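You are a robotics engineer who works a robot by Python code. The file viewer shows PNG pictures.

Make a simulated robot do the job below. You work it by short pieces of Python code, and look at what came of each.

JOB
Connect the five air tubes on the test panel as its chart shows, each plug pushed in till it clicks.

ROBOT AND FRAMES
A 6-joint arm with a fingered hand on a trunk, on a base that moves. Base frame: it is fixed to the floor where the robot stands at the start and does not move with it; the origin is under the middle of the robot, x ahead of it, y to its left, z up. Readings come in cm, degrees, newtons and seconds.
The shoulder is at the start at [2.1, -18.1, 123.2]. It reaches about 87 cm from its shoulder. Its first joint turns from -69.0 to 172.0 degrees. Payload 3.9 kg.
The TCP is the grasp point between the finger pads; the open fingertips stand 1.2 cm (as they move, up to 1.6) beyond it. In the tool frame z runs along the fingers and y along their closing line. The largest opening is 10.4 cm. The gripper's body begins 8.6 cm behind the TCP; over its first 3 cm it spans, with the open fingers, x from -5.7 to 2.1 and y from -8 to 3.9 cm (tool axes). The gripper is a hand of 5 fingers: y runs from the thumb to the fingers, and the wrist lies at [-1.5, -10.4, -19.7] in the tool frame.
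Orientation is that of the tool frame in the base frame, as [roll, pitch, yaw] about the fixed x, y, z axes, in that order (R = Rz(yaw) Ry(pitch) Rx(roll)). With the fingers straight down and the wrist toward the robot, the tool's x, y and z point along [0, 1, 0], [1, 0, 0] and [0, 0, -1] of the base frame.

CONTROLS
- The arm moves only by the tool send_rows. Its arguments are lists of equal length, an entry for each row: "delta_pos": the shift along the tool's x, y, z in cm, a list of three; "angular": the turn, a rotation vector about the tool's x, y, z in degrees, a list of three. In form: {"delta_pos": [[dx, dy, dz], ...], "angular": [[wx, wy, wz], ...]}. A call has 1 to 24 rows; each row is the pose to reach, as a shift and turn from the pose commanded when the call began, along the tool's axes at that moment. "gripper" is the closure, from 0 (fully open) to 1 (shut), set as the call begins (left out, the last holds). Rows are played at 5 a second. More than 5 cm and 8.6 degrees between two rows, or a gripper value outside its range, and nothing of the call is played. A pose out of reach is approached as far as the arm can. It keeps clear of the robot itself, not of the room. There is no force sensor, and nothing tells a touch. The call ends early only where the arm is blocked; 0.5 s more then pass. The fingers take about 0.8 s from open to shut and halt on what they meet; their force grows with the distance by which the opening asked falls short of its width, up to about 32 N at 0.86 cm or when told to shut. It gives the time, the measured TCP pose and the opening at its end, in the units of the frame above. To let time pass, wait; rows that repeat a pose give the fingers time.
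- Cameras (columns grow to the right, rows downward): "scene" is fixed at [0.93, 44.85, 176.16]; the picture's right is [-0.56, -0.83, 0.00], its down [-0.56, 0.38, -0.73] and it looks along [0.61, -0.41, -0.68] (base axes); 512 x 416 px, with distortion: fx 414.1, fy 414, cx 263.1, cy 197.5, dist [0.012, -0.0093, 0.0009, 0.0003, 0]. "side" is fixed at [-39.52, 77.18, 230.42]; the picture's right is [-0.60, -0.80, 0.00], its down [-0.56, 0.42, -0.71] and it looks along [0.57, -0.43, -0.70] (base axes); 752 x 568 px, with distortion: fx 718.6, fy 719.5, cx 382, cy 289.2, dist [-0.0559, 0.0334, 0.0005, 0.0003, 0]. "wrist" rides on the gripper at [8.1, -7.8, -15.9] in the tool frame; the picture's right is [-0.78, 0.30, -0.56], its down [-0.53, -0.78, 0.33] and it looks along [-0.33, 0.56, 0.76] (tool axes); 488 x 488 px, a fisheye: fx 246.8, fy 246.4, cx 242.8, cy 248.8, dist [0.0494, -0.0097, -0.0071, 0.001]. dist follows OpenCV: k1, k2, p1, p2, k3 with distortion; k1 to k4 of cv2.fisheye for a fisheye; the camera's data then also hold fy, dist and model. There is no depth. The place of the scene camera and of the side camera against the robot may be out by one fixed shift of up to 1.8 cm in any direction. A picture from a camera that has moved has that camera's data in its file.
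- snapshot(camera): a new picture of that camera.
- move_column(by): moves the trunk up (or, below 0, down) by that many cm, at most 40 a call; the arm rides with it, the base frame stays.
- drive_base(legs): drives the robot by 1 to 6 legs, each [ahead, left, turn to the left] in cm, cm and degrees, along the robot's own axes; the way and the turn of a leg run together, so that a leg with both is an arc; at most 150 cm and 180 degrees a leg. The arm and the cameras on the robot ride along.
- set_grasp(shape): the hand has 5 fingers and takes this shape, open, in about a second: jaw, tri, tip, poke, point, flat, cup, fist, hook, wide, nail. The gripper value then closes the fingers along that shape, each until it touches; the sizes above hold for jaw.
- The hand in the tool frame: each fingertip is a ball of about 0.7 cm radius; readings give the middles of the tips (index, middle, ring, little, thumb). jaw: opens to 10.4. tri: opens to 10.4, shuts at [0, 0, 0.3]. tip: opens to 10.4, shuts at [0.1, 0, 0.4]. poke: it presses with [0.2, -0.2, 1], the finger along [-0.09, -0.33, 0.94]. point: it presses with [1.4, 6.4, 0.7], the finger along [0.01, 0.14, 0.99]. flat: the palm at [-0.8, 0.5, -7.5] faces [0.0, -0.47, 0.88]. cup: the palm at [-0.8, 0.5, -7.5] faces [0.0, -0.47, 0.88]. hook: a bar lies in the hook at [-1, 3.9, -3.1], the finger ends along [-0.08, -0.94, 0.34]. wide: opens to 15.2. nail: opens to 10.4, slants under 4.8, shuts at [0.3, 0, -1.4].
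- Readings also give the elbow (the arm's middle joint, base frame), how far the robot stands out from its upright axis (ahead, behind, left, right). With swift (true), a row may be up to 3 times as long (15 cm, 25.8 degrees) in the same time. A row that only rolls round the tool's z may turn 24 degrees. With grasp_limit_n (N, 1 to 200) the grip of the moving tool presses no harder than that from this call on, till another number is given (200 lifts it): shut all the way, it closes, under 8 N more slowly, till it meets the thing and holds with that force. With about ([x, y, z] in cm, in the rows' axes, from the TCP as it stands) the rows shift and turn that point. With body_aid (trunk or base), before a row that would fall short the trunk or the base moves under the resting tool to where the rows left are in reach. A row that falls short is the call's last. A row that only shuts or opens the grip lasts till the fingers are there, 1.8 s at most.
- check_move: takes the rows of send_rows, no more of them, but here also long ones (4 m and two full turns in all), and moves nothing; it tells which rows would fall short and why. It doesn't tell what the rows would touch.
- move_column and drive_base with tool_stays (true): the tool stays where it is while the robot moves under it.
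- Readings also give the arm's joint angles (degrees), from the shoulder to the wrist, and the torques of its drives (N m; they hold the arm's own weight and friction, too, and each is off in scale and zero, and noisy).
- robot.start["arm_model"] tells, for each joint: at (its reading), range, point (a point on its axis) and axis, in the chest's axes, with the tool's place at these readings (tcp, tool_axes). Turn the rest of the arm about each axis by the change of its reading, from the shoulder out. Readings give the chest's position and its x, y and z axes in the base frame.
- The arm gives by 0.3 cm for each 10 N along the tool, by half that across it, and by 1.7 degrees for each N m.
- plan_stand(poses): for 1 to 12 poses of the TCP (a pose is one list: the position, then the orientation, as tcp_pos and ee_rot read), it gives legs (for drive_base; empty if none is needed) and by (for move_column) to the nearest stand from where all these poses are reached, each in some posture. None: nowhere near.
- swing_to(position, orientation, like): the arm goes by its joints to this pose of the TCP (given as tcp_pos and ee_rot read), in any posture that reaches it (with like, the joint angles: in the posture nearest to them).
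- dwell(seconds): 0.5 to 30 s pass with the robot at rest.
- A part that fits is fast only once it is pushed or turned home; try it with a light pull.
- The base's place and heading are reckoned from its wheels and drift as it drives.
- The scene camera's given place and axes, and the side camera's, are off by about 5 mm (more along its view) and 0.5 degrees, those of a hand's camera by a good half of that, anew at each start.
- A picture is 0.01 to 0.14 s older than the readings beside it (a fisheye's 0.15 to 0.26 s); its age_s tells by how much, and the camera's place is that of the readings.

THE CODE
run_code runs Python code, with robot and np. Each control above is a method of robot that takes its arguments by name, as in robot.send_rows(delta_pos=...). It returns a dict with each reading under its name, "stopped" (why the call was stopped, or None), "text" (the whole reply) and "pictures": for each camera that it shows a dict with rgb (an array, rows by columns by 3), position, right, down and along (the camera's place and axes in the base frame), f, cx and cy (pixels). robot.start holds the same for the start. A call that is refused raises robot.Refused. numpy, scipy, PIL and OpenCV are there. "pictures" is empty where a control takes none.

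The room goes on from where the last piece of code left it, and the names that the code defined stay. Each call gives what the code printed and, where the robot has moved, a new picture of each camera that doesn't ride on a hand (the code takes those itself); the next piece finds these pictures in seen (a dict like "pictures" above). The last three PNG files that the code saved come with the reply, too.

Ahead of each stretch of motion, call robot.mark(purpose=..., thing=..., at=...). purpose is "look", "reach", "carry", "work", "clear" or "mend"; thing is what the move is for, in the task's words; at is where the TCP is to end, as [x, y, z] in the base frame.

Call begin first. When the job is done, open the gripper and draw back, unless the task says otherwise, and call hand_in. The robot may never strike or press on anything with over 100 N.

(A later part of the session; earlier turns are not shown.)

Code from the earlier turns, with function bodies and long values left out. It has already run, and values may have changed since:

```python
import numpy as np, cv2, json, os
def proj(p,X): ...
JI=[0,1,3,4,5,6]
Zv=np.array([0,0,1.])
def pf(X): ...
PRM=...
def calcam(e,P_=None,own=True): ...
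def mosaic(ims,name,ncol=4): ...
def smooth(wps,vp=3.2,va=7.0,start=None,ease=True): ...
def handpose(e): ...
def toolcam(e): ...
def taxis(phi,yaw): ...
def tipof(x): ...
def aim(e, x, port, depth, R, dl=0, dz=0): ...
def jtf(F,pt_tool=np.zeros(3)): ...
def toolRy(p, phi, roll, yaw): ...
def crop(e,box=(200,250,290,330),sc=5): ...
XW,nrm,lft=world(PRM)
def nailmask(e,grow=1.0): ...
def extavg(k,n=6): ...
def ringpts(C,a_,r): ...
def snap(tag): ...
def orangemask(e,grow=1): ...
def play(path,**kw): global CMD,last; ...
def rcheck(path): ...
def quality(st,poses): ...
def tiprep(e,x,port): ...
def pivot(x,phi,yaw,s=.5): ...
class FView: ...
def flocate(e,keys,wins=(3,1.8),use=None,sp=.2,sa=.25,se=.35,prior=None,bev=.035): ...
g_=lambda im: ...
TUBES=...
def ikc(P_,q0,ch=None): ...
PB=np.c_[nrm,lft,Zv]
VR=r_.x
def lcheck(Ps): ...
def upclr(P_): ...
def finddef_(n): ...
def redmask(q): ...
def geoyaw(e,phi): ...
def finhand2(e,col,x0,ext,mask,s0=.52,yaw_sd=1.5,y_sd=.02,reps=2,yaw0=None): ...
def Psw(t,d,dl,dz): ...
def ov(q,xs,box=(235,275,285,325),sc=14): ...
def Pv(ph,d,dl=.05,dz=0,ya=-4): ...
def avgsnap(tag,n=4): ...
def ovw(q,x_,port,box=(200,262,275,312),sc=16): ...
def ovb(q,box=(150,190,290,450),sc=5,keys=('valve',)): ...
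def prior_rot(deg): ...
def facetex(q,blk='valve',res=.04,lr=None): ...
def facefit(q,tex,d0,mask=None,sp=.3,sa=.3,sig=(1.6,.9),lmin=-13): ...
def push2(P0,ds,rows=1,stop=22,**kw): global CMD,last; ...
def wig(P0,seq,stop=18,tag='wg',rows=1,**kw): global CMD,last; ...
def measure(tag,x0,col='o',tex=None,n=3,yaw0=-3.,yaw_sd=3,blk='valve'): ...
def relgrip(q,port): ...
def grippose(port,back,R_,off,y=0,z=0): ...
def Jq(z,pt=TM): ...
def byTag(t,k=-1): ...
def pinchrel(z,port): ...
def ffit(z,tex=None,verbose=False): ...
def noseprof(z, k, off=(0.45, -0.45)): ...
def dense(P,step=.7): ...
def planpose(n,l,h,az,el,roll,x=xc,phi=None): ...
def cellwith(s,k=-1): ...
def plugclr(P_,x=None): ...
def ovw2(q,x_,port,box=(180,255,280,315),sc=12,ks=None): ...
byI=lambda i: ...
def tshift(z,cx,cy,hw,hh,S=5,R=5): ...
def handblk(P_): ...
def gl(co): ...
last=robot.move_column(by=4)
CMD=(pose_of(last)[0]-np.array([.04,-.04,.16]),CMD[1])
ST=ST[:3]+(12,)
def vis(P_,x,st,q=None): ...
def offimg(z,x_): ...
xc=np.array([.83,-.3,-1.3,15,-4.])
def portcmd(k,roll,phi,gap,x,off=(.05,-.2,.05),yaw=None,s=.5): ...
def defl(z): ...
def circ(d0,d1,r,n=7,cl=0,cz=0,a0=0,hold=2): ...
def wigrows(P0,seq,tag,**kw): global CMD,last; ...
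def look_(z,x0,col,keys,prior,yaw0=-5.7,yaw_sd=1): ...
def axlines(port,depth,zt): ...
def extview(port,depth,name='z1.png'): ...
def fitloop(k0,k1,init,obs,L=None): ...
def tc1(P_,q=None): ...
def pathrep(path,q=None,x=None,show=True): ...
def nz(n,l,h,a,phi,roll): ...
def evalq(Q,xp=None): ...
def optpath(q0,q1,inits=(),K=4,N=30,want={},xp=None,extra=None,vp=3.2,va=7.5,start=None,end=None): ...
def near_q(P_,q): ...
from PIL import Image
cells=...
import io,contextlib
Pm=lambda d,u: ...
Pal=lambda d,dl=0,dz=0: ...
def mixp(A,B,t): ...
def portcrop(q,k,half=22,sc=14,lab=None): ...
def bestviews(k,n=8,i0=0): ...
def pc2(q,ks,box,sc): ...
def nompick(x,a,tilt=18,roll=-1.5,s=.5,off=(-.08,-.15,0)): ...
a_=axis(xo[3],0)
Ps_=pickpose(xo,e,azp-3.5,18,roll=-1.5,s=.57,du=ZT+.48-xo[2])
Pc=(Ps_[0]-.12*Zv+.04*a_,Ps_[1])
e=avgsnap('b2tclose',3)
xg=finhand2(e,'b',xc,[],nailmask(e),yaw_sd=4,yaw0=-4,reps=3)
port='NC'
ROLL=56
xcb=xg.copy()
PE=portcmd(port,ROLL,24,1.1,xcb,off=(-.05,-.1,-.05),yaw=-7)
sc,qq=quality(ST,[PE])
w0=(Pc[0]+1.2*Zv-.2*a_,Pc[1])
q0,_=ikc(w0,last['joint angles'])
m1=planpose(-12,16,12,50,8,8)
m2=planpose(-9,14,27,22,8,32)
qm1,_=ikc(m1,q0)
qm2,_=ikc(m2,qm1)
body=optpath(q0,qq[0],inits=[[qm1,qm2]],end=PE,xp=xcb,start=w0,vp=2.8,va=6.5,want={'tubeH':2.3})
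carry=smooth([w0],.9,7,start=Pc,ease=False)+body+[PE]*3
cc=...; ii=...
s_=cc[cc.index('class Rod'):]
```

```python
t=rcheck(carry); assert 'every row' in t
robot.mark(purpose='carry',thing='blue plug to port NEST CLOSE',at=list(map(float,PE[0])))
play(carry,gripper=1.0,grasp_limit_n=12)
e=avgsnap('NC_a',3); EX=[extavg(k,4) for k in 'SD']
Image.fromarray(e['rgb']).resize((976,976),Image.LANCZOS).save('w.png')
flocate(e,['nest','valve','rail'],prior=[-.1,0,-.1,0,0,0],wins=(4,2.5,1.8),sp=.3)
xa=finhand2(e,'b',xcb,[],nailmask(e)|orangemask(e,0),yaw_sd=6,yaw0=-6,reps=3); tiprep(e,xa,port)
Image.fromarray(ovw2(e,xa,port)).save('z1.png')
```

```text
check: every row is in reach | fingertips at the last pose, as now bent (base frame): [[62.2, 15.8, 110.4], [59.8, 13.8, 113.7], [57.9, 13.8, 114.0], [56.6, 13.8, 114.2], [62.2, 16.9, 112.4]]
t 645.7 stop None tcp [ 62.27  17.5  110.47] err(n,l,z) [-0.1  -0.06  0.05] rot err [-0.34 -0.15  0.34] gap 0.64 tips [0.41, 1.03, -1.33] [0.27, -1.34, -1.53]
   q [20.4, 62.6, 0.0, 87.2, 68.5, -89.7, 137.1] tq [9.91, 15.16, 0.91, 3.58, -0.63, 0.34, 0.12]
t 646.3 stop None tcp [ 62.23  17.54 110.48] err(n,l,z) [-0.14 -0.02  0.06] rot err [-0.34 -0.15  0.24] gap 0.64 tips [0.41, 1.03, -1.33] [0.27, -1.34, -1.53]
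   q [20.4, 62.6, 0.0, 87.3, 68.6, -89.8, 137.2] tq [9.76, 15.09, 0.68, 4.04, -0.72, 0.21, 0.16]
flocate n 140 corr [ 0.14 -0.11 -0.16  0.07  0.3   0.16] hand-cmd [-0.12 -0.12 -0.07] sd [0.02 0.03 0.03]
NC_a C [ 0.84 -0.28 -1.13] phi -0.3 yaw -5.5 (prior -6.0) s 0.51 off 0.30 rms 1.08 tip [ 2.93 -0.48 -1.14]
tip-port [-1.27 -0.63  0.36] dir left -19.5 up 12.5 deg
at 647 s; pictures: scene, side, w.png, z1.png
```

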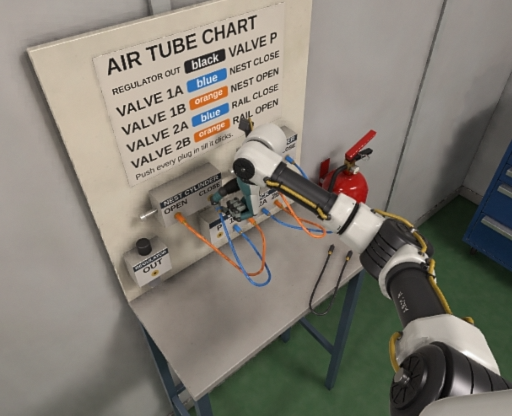

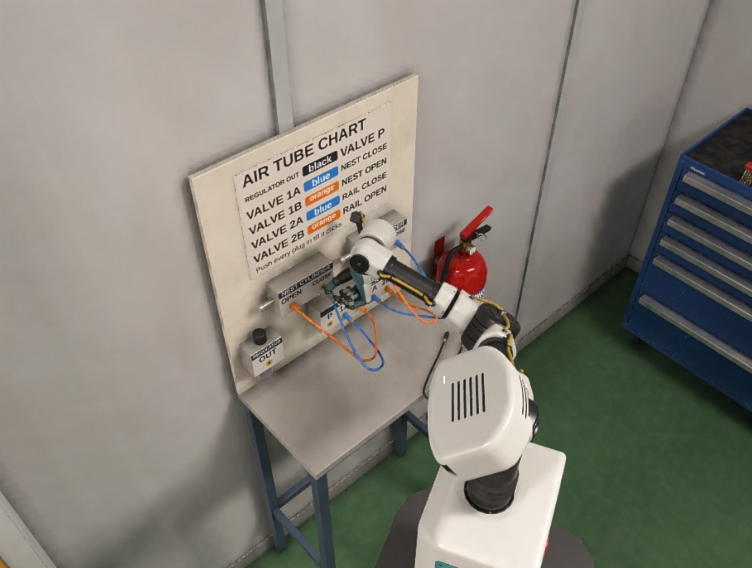

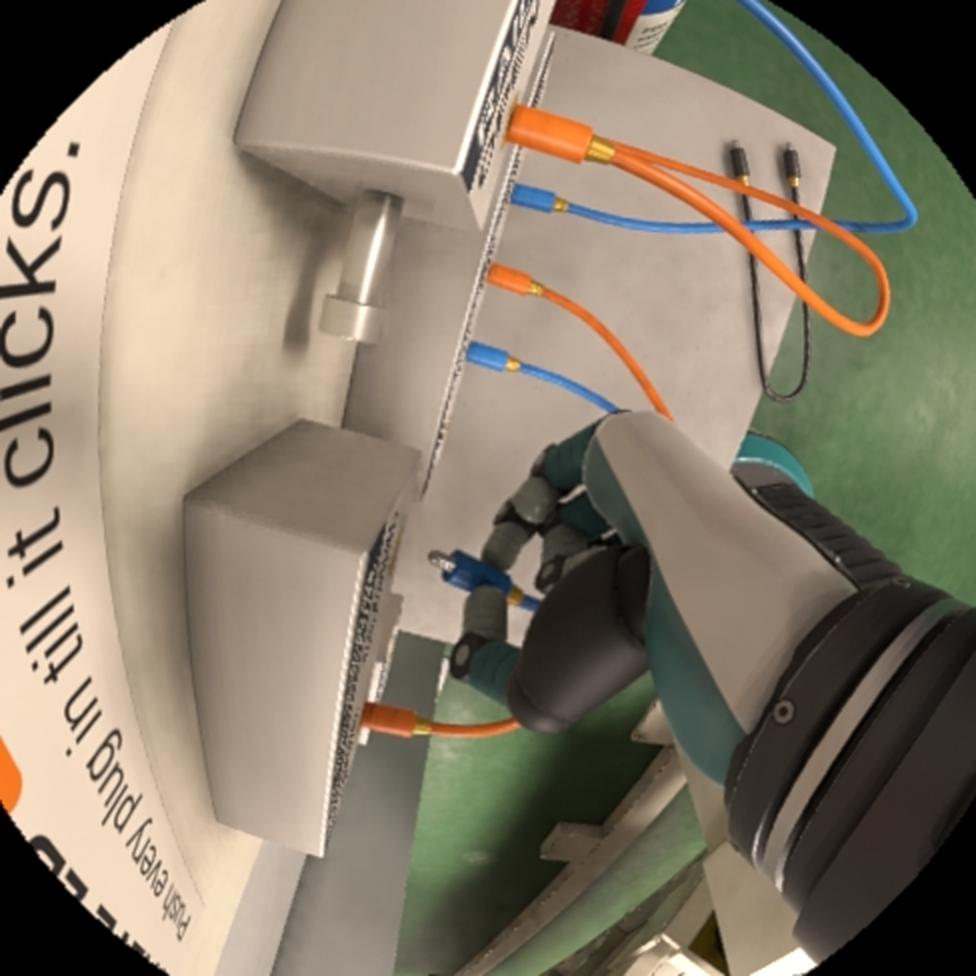

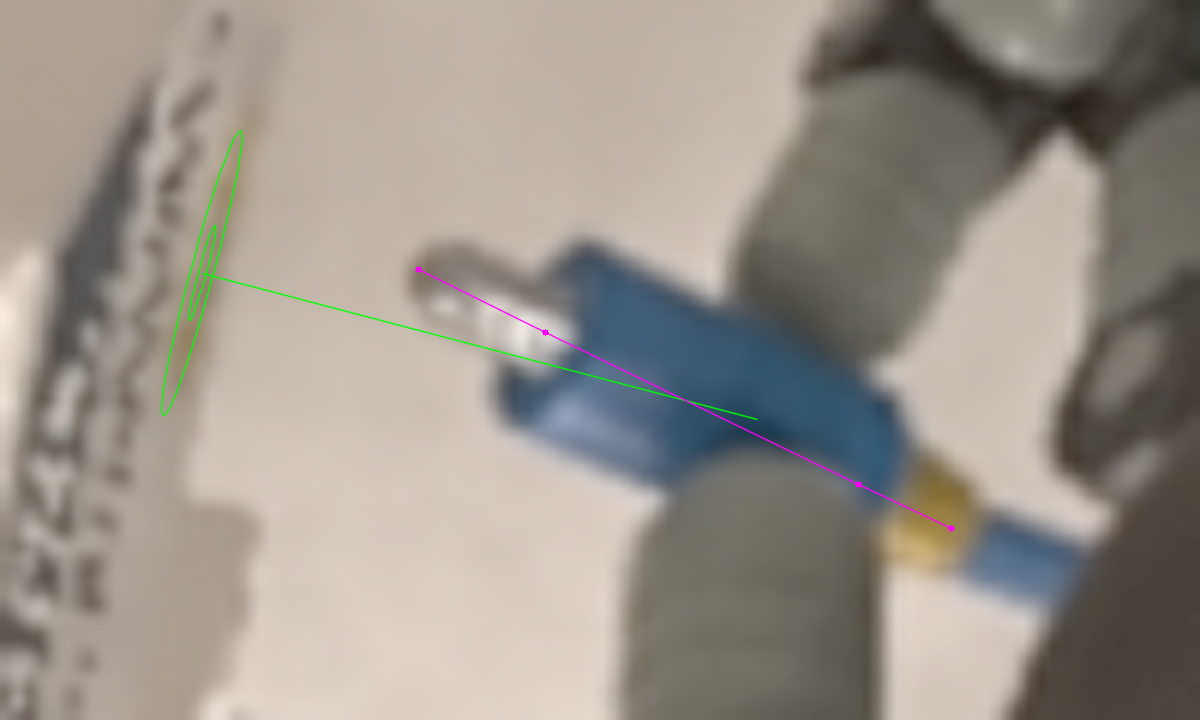

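```python
mo=nailmask(e)|orangemask(e,0); hp_,hR=handpose(e); cands=[]
for yw,ph in ((-9,-7),(-7,-3),(-5,1),(-3,5),(-1,9)):
    f=io.StringIO()
    with contextlib.redirect_stdout(f): x_=finhand2(e,'b',np.r_[.84,-.24+yw*.008,-1.13,ph,yw],[],mo,yaw_sd=.05,yaw0=yw,reps=3,y_sd=.01)
    a=taxis(*x_[3:5]); v=FView(toolcam(e),e['rgb'],x_[:3],a,'b',mo,pad=3,ss=3); r=v.res(x_[:3],a)
    print(x_.round(2),'rms %.3f cost %.4f'%(r.std(),np.log1p((r/2.5)**2).mean()),'off %.2f'%e['off'],end=' '); tiprep(e,x_,port); cands.append(x_)
ry=(hp_+hR@tipof(xa))-calcam(e)['position']; print('ray',(PB.T@ry/np.linalg.norm(ry)).round(2))
ims=[]
for D in EX:
    cam=calcam(D); u=proj(cam,[XW[port]-2*nrm])[0].astype(int); box=(u[0]-16,u[1]-16,u[0]+16,u[1]+16); sc_=28; im=g_(crop(D,box,sc_)).copy(); im0=im.copy()
    P2=lambda X_:((proj(cam,X_)-box[:2]+.5)*sc_).astype(np.int32)
    cv2.polylines(im,[P2(ringpts(XW[port],nrm,.9))],True,(0,255,0),1,cv2.LINE_AA)
    for x_,c_ in zip((cands[0],cands[2],cands[4]),((255,0,0),(255,0,255),(0,255,255))):
        a=taxis(*x_[3:5]); U=P2(np.array([hp_+hR@(x_[:3]+s*a) for s in (2.1,1.2,-1.2,-1.97,-4)])); cv2.polylines(im,[U],False,c_,1,cv2.LINE_AA)
        for p in U[:4]: cv2.circle(im,tuple(map(int,p)),4,c_,-1)
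    ims.append(np.vstack([im0,im]))
Image.fromarray(np.hstack(ims)).save('z1.png')
```

```text
[ 0.83 -0.3  -1.18 -7.6  -8.99] rms 1.161 cost 0.1484 off 0.31 tip-port [-1.42 -0.75  0.65] dir left -22.5 up 19.1 deg
[ 0.82 -0.29 -1.14 -3.72 -7.  ] rms 1.108 cost 0.1371 off 0.31 tip-port [-1.34 -0.69  0.48] dir left -21.1 up 15.5 deg
[ 0.85 -0.27 -1.12 -0.08 -5.01] rms 1.088 cost 0.1316 off 0.31 tip-port [-1.26 -0.64  0.33] dir left -19.7 up 11.9 deg
[ 0.86 -0.25 -1.08  4.19 -3.01] rms 1.085 cost 0.1306 off 0.31 tip-port [-1.18 -0.55  0.15] dir left -17.7 up 7.9 deg
[ 0.85 -0.23 -1.05  8.11 -1.01] rms 1.110 cost 0.1356 off 0.31 tip-port [-1.14 -0.46 -0.03] dir left -15.8 up 4.0 deg
ray [ 0.01  0.5  -0.87]
at 647 s; pictures: z1.png
```

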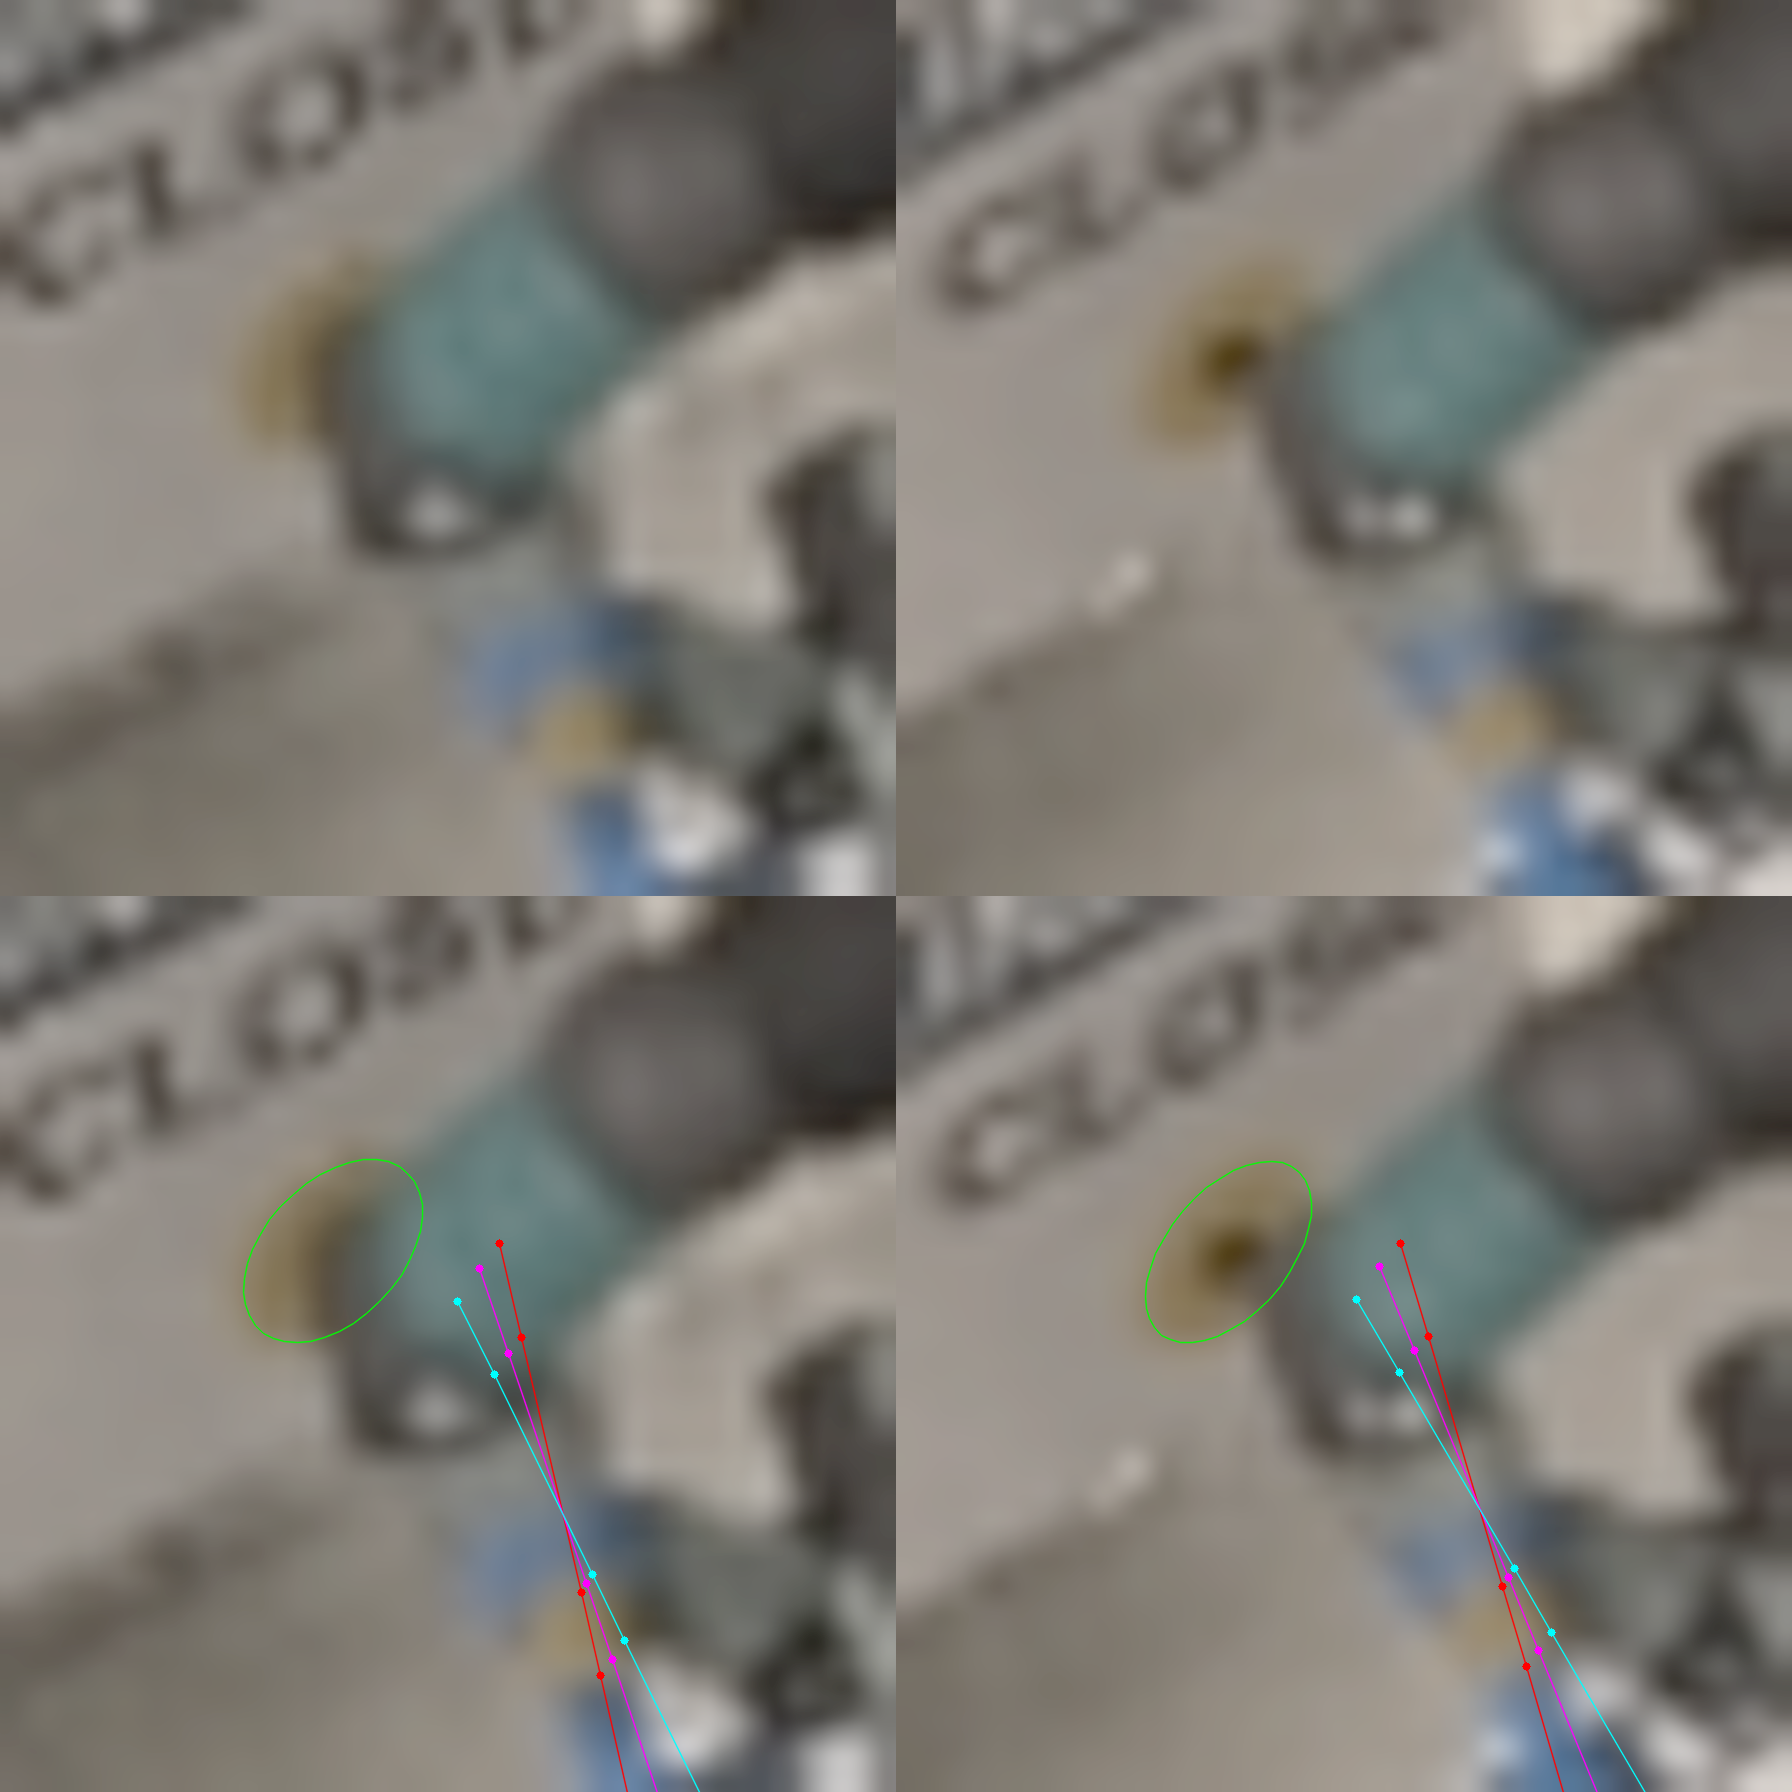

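```python
prior_=PRM[f"p{e['i']}"].copy(); rt=(tipof(xa)-toolcam(e)['position']); rt/=np.linalg.norm(rt); rl,rz=.5,-.87
z=snap('NC_c'); z['rings']={}; PRM[f"p{z['i']}"]=prior_
x_=finhand2(z,'b',(cands[2]+cands[3])/2,[],mo,yaw_sd=.05,yaw0=-4.2,reps=1,y_sd=.01); e1_=z; xh=x_.copy(); xh[:3]+=.1*rt; tiprep(z,xh,port)
R0=CMD[1]; Pm=lambda d,u:aim(e1_,xh,port,d,R0,dl=u*rl,dz=u*rz)
xal=pivot(xh,25,-6,s=.52); Pal=lambda d,dl=0,dz=0:aim(e1_,xal,port,d,toolRy(nrm,25,ROLL,-6),dl=dl,dz=dz)
A=Pm(.17,-.15); B=Pal(.33,-.05,.06)
p1=[Pm(-.8,-.2),Pm(-.35,.1),Pm(-.05,.1),Pm(.14,.1),Pm(.16,0),A,mixp(A,B,.33),mixp(A,B,.66),B,B,B]
assert -12<xh[3]<10 and z['off']<.6
robot.mark(purpose='work',thing='blue plug into port NEST CLOSE till it clicks',at=list(map(float,Pal(.9)[0])))
TQ0=z['tq'].copy(); p0=pf(z['tcp']); FE=[]
play(p1); z=snap('NC_t1'); z['rings']={}; FE.append(z); print((z['tq']-TQ0)[JI].round(2),jtf(-nrm).round(2),z['tips'][[0,4]])
x_=look_(z,xal,'b',['nest','valve','rail'],prior_,yaw0=-5,yaw_sd=2)
Image.fromarray(np.vstack([ovw2(z,x_,port,box=(195,262,275,312),sc=14),g_(crop(z,(195,262,275,312),14))])).save('z1.png')
```

```text
NC_c C [ 0.88 -0.26 -1.1 ] phi 3.1 yaw -4.2 (prior -4.2) s 0.56 off 0.30 rms 1.05 tip [ 2.97 -0.42 -0.98]
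tip-port [-1.18 -0.51  0.13] dir left -17.8 up 9.4 deg
t 651.4 stop None tcp [ 63.71  17.33 110.95] err(n,l,z) [-0.05 -0.01  0.17] rot err [-0.18 -0.09  0.2 ] gap 0.63 tips [0.24, 0.87, -1.33] [0.27, -1.34, -1.53]
   q [24.2, 60.1, 0.0, 84.0, 65.2, -90.9, 134.5] tq [11.17, 14.31, 0.94, 3.62, -0.98, 0.36, 0.19]
[ 1.41 -0.78 -0.42 -0.26  0.15  0.03] [-0.22 -0.05  0.02  0.07 -0.18 -0.03] [[ 0.24  0.87 -1.33]
 [ 0.27 -1.34 -1.53]]
flocate n 94 corr [ 0.01 -0.09 -0.24  0.1   0.12  0.36] hand-cmd [-0.15 -0.08 -0.05] sd [0.03 0.03 0.03]
NC_t1 C [ 0.79 -0.37 -1.17] phi 17.1 yaw -5.2 (prior -5.0) s 0.59 off 0.09 rms 1.28 tip [ 2.78 -0.56 -0.55]
tip-port [ 0.15 -0.43  0.53] dir left -6.4 up 3.9 deg
at 651 s; pictures: scene, side, z1.png
```

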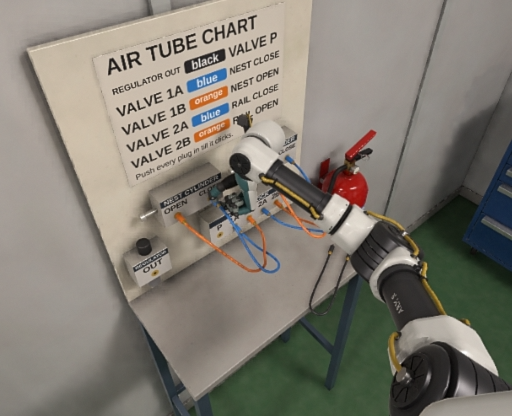

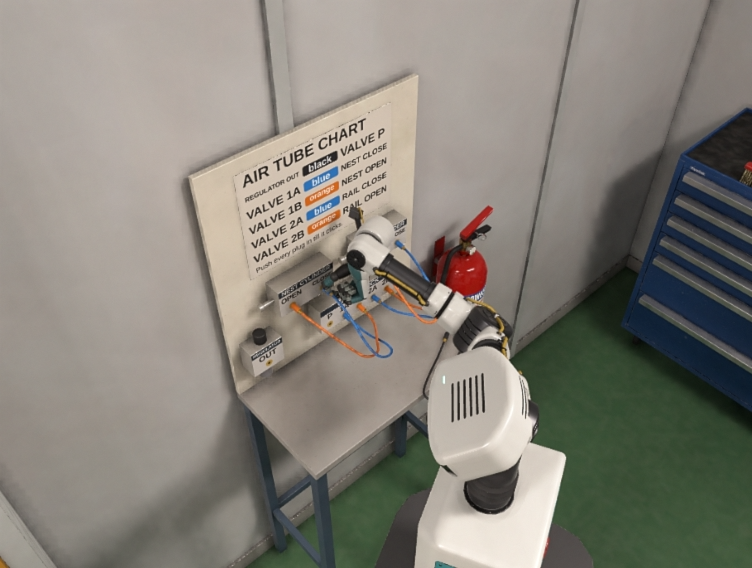

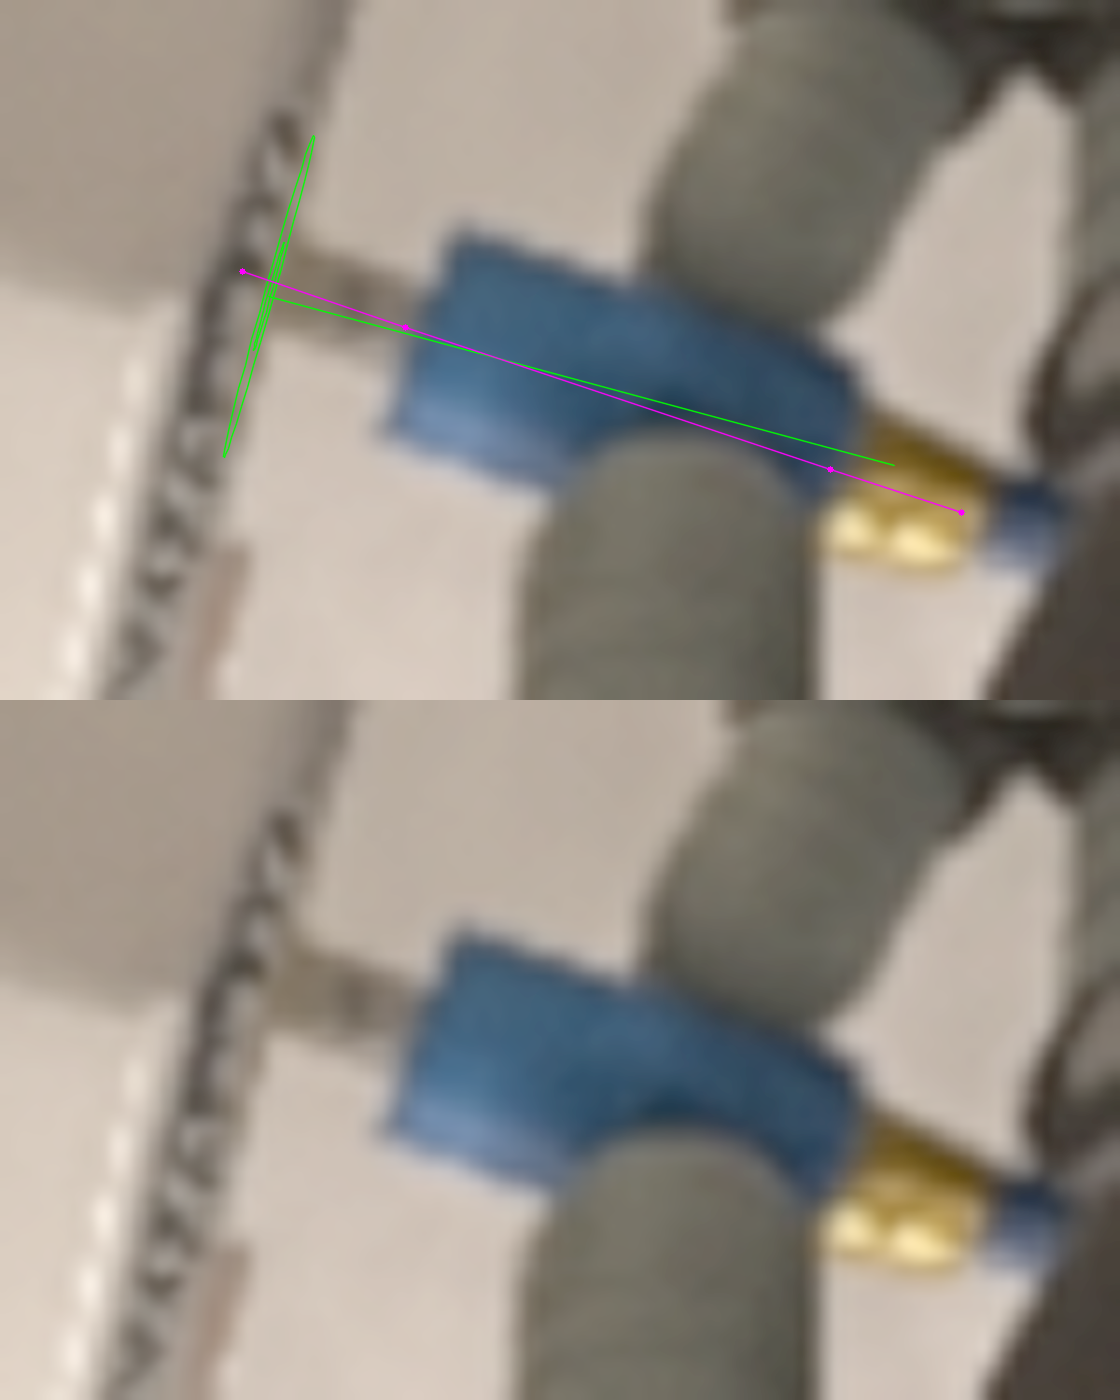

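```python
extview(port,.15); print(finddef_('axlines')); relgrip(z,port)
```

```text
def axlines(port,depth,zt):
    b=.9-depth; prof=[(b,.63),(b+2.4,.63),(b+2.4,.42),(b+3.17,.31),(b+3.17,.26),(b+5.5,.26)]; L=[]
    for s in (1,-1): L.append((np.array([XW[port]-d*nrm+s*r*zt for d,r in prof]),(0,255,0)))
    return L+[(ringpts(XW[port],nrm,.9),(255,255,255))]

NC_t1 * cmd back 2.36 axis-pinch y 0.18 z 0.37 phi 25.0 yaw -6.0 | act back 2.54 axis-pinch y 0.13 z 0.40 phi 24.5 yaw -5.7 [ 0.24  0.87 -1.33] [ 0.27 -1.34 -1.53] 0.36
at 652 s; pictures: z1.png
```

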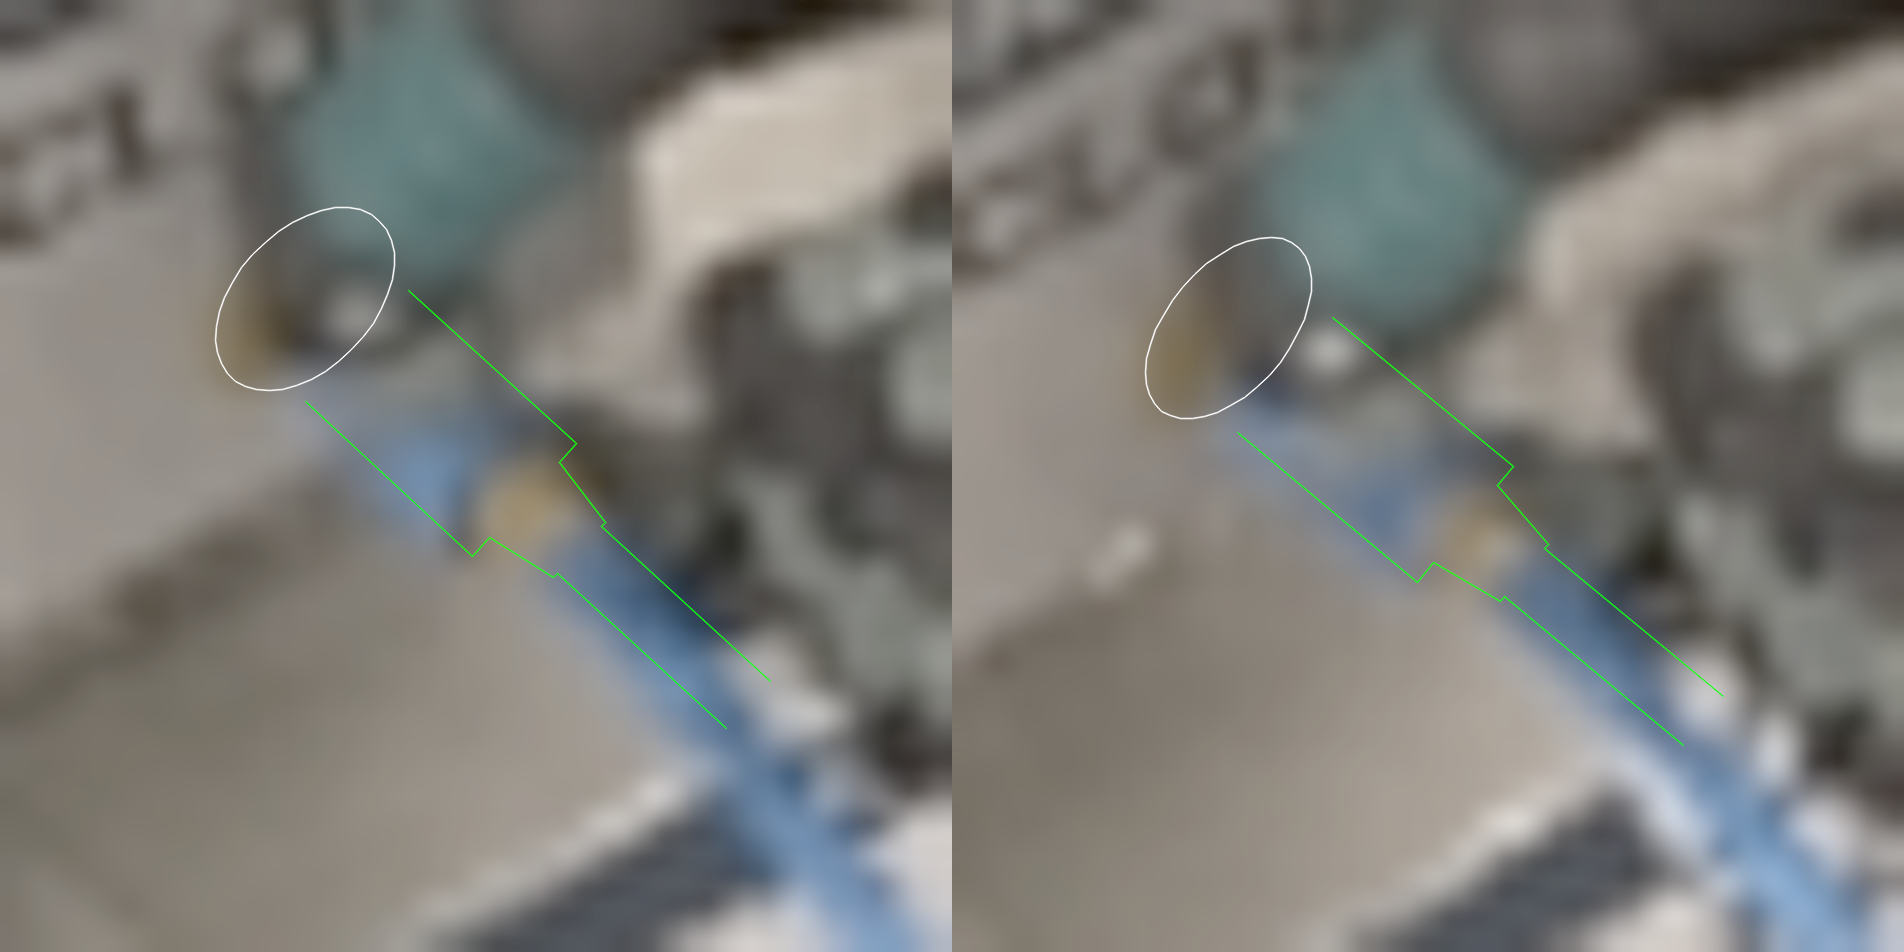

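```python
P0=Pal(0,0,0); TQ0=z['tq'].copy(); p0=pf(z['tcp']); FE=[z]
F=wigrows(P0,[(.4,-.15,.08)]+circ(.5,.85,.15,a0=180,cl=-.19,cz=.08,n=8),'NC_t2',gripper=1.0,grasp_limit_n=18)
z=FE[-1]; x_=look_(z,np.r_[.7,-.3,-1.1,23,-5],'b',['nest','valve','rail'],PRM[f"p{FE[0]['i']}"],yaw0=-5,yaw_sd=1); relgrip(z,port)
Image.fromarray(np.vstack([ovw2(z,x_,port,box=(195,262,275,312),sc=14),g_(crop(z,(195,262,275,312),14))])).save('z2.png'); extview(port,.35)
```

```text
NC_t2 cmd [ 0.85 -0.19  0.08] tcp moved [ 0.36 -0.13 -0.07] F 2.2 [-0.64  0.44  0.5  -0.09  0.4   0.08] [ 0.33  0.89 -1.29] [ 0.22 -1.32 -1.46] None
flocate n 105 corr [-0.01 -0.21 -0.12  0.1   0.23  0.26] hand-cmd [-0.35 -0.18 -0.01] sd [0.02 0.03 0.04]
NC_t2 C [ 0.58 -0.32 -1.09] phi 25.6 yaw -5.4 (prior -5.0) s 0.41 off 0.13 rms 1.21 tip [ 2.47 -0.51 -0.19]
tip-port [ 0.32 -0.31  0.29] dir left 0.6 up -0.9 deg
NC_t2 * cmd back 1.84 axis-pinch y 0.12 z 0.50 phi 25.0 yaw -6.0 | act back 2.18 axis-pinch y 0.02 z 0.58 phi 24.5 yaw -5.9 [ 0.33  0.89 -1.29] [ 0.22 -1.32 -1.46] 0.76
at 654 s; pictures: scene, side, z2.png, z1.png
```

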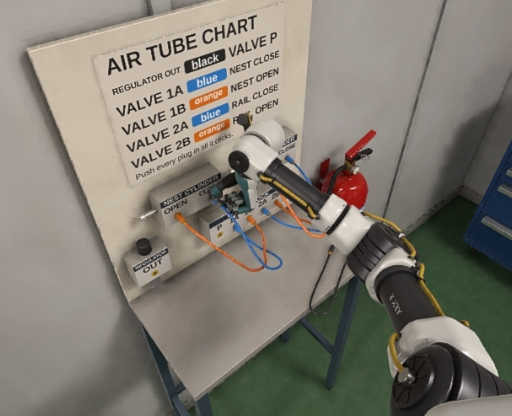

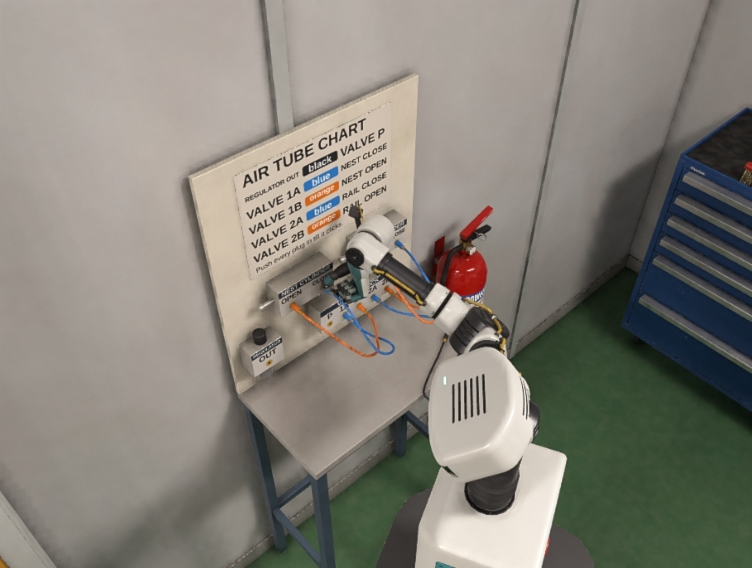

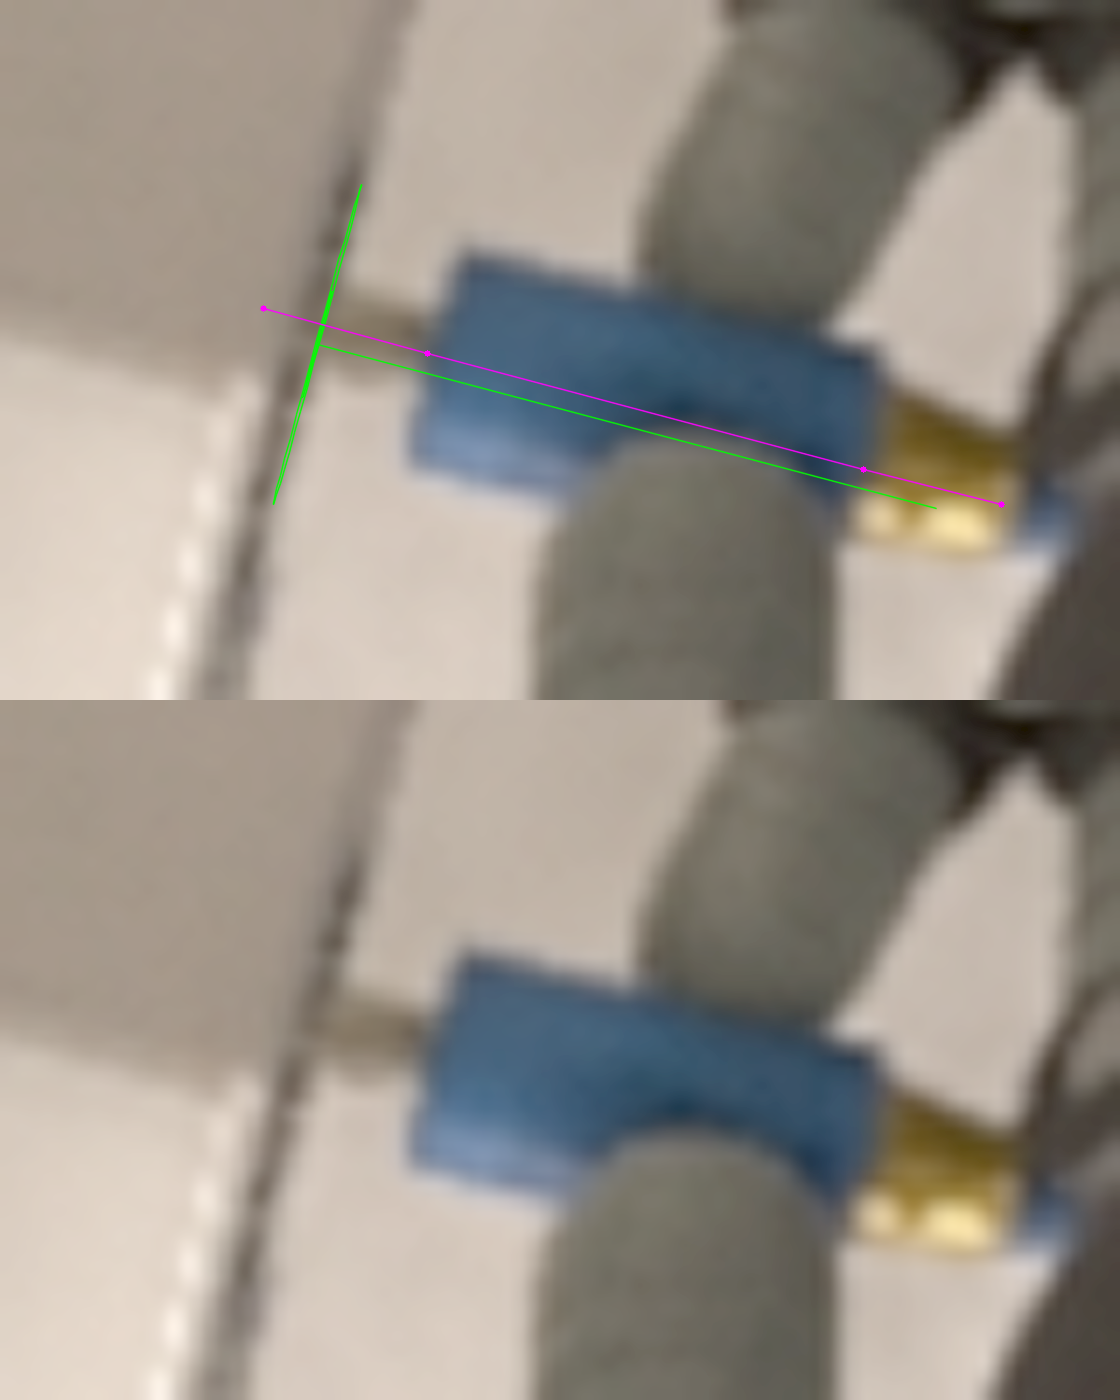

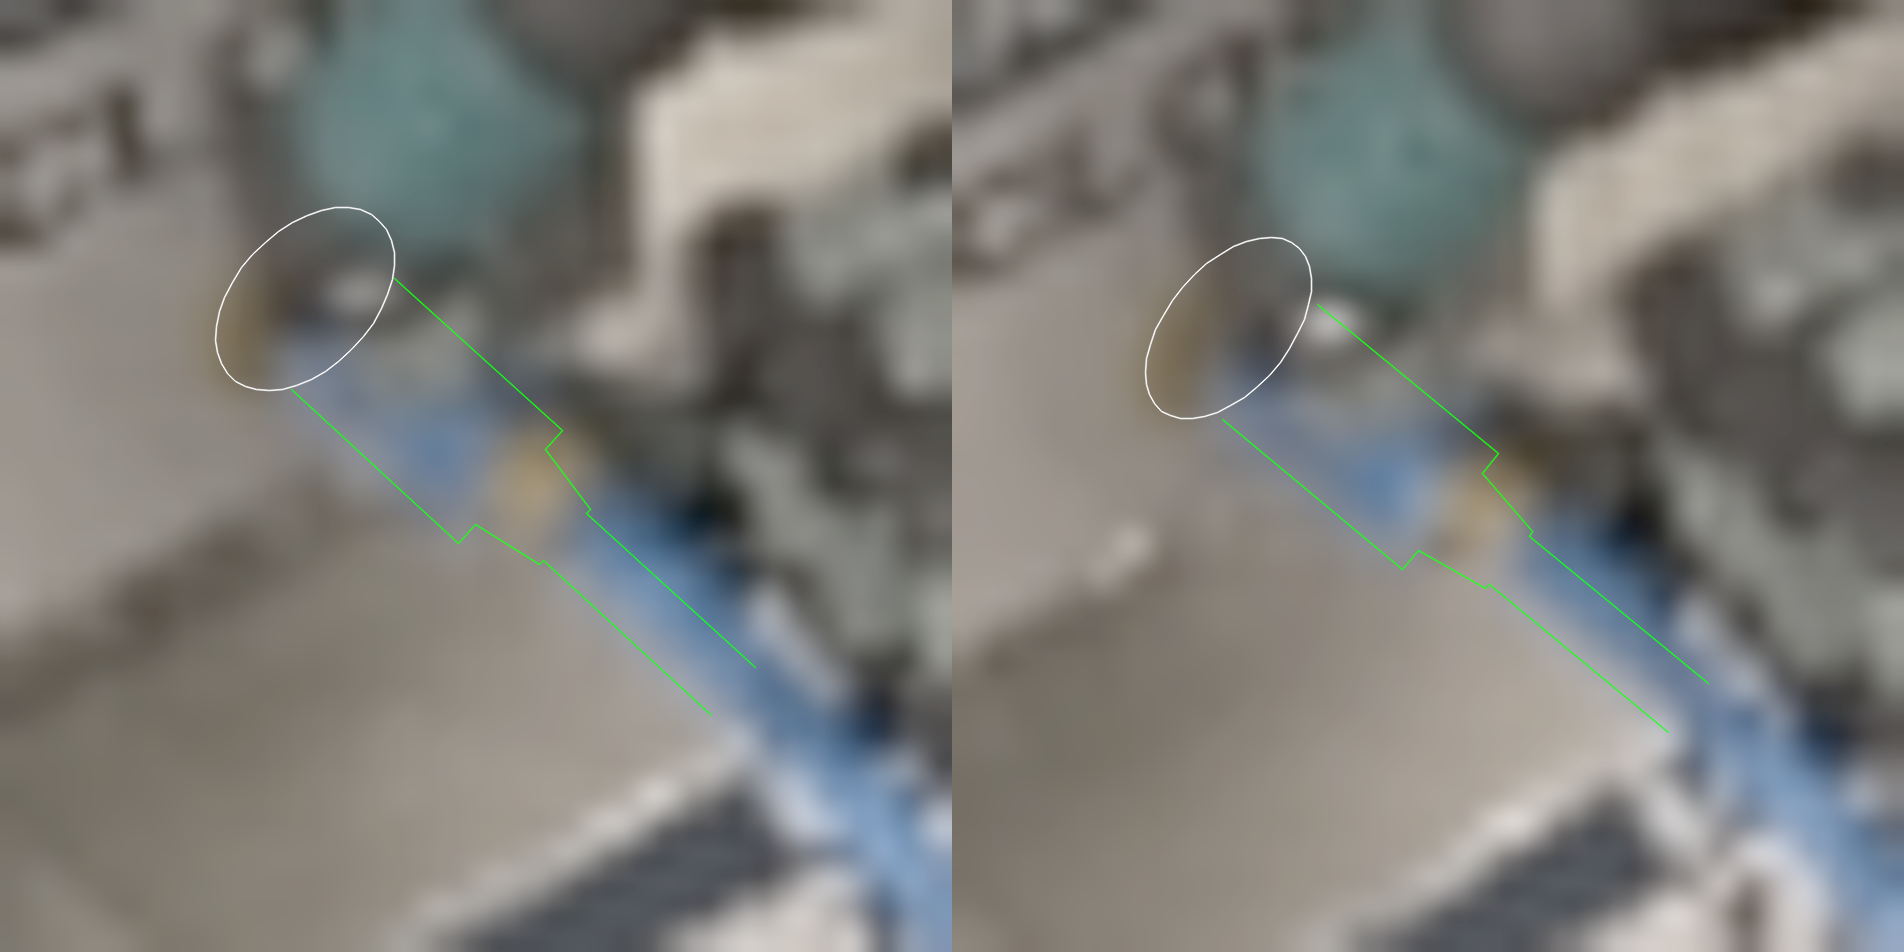

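```python
F=wigrows(P0,[(.88,-.13,-.02)]+circ(1.0,1.6,.15,a0=300,cl=-.12,cz=-.04,n=9),'NC_t3',gripper=1.0,grasp_limit_n=200)
z=FE[-1]; x_=look_(z,np.r_[.5,-.3,-1.1,24,-5],'b',['nest','valve','rail'],PRM[f"p{FE[0]['i']}"],yaw0=-5.5,yaw_sd=1); relgrip(z,port)
Image.fromarray(ovw2(z,x_,port,box=(195,262,275,312),sc=14)).save('z2.png'); extview(port,.6)
```

```text
NC_t3 cmd [ 1.6  -0.12 -0.04] tcp moved [ 1.04 -0.11 -0.09] F 5.3 [ 1.06 -0.12  0.43 -0.61  1.    0.25] [ 0.38  0.89 -1.31] [ 0.12 -1.21 -1.52] None
flocate n 65 corr [-0.13 -0.13 -0.14  0.09  0.04  0.15] hand-cmd [-0.46 -0.14  0.05] sd [0.03 0.03 0.04]
NC_t3 C [ 0.44 -0.27 -1.03] phi 19.3 yaw -6.0 (prior -5.5) s 0.31 off 0.30 rms 1.28 tip [ 2.41 -0.49 -0.33]
tip-port [ 0.84 -0.29  0.3 ] dir left -4.2 up 3.4 deg
NC_t3 * cmd back 1.09 axis-pinch y 0.06 z 0.38 phi 25.0 yaw -6.0 | act back 1.59 axis-pinch y -0.01 z 0.49 phi 24.7 yaw -5.6 [ 0.38  0.89 -1.31] [ 0.12 -1.21 -1.52] 1.36
at 657 s; pictures: scene, side, z2.png, z1.png
```

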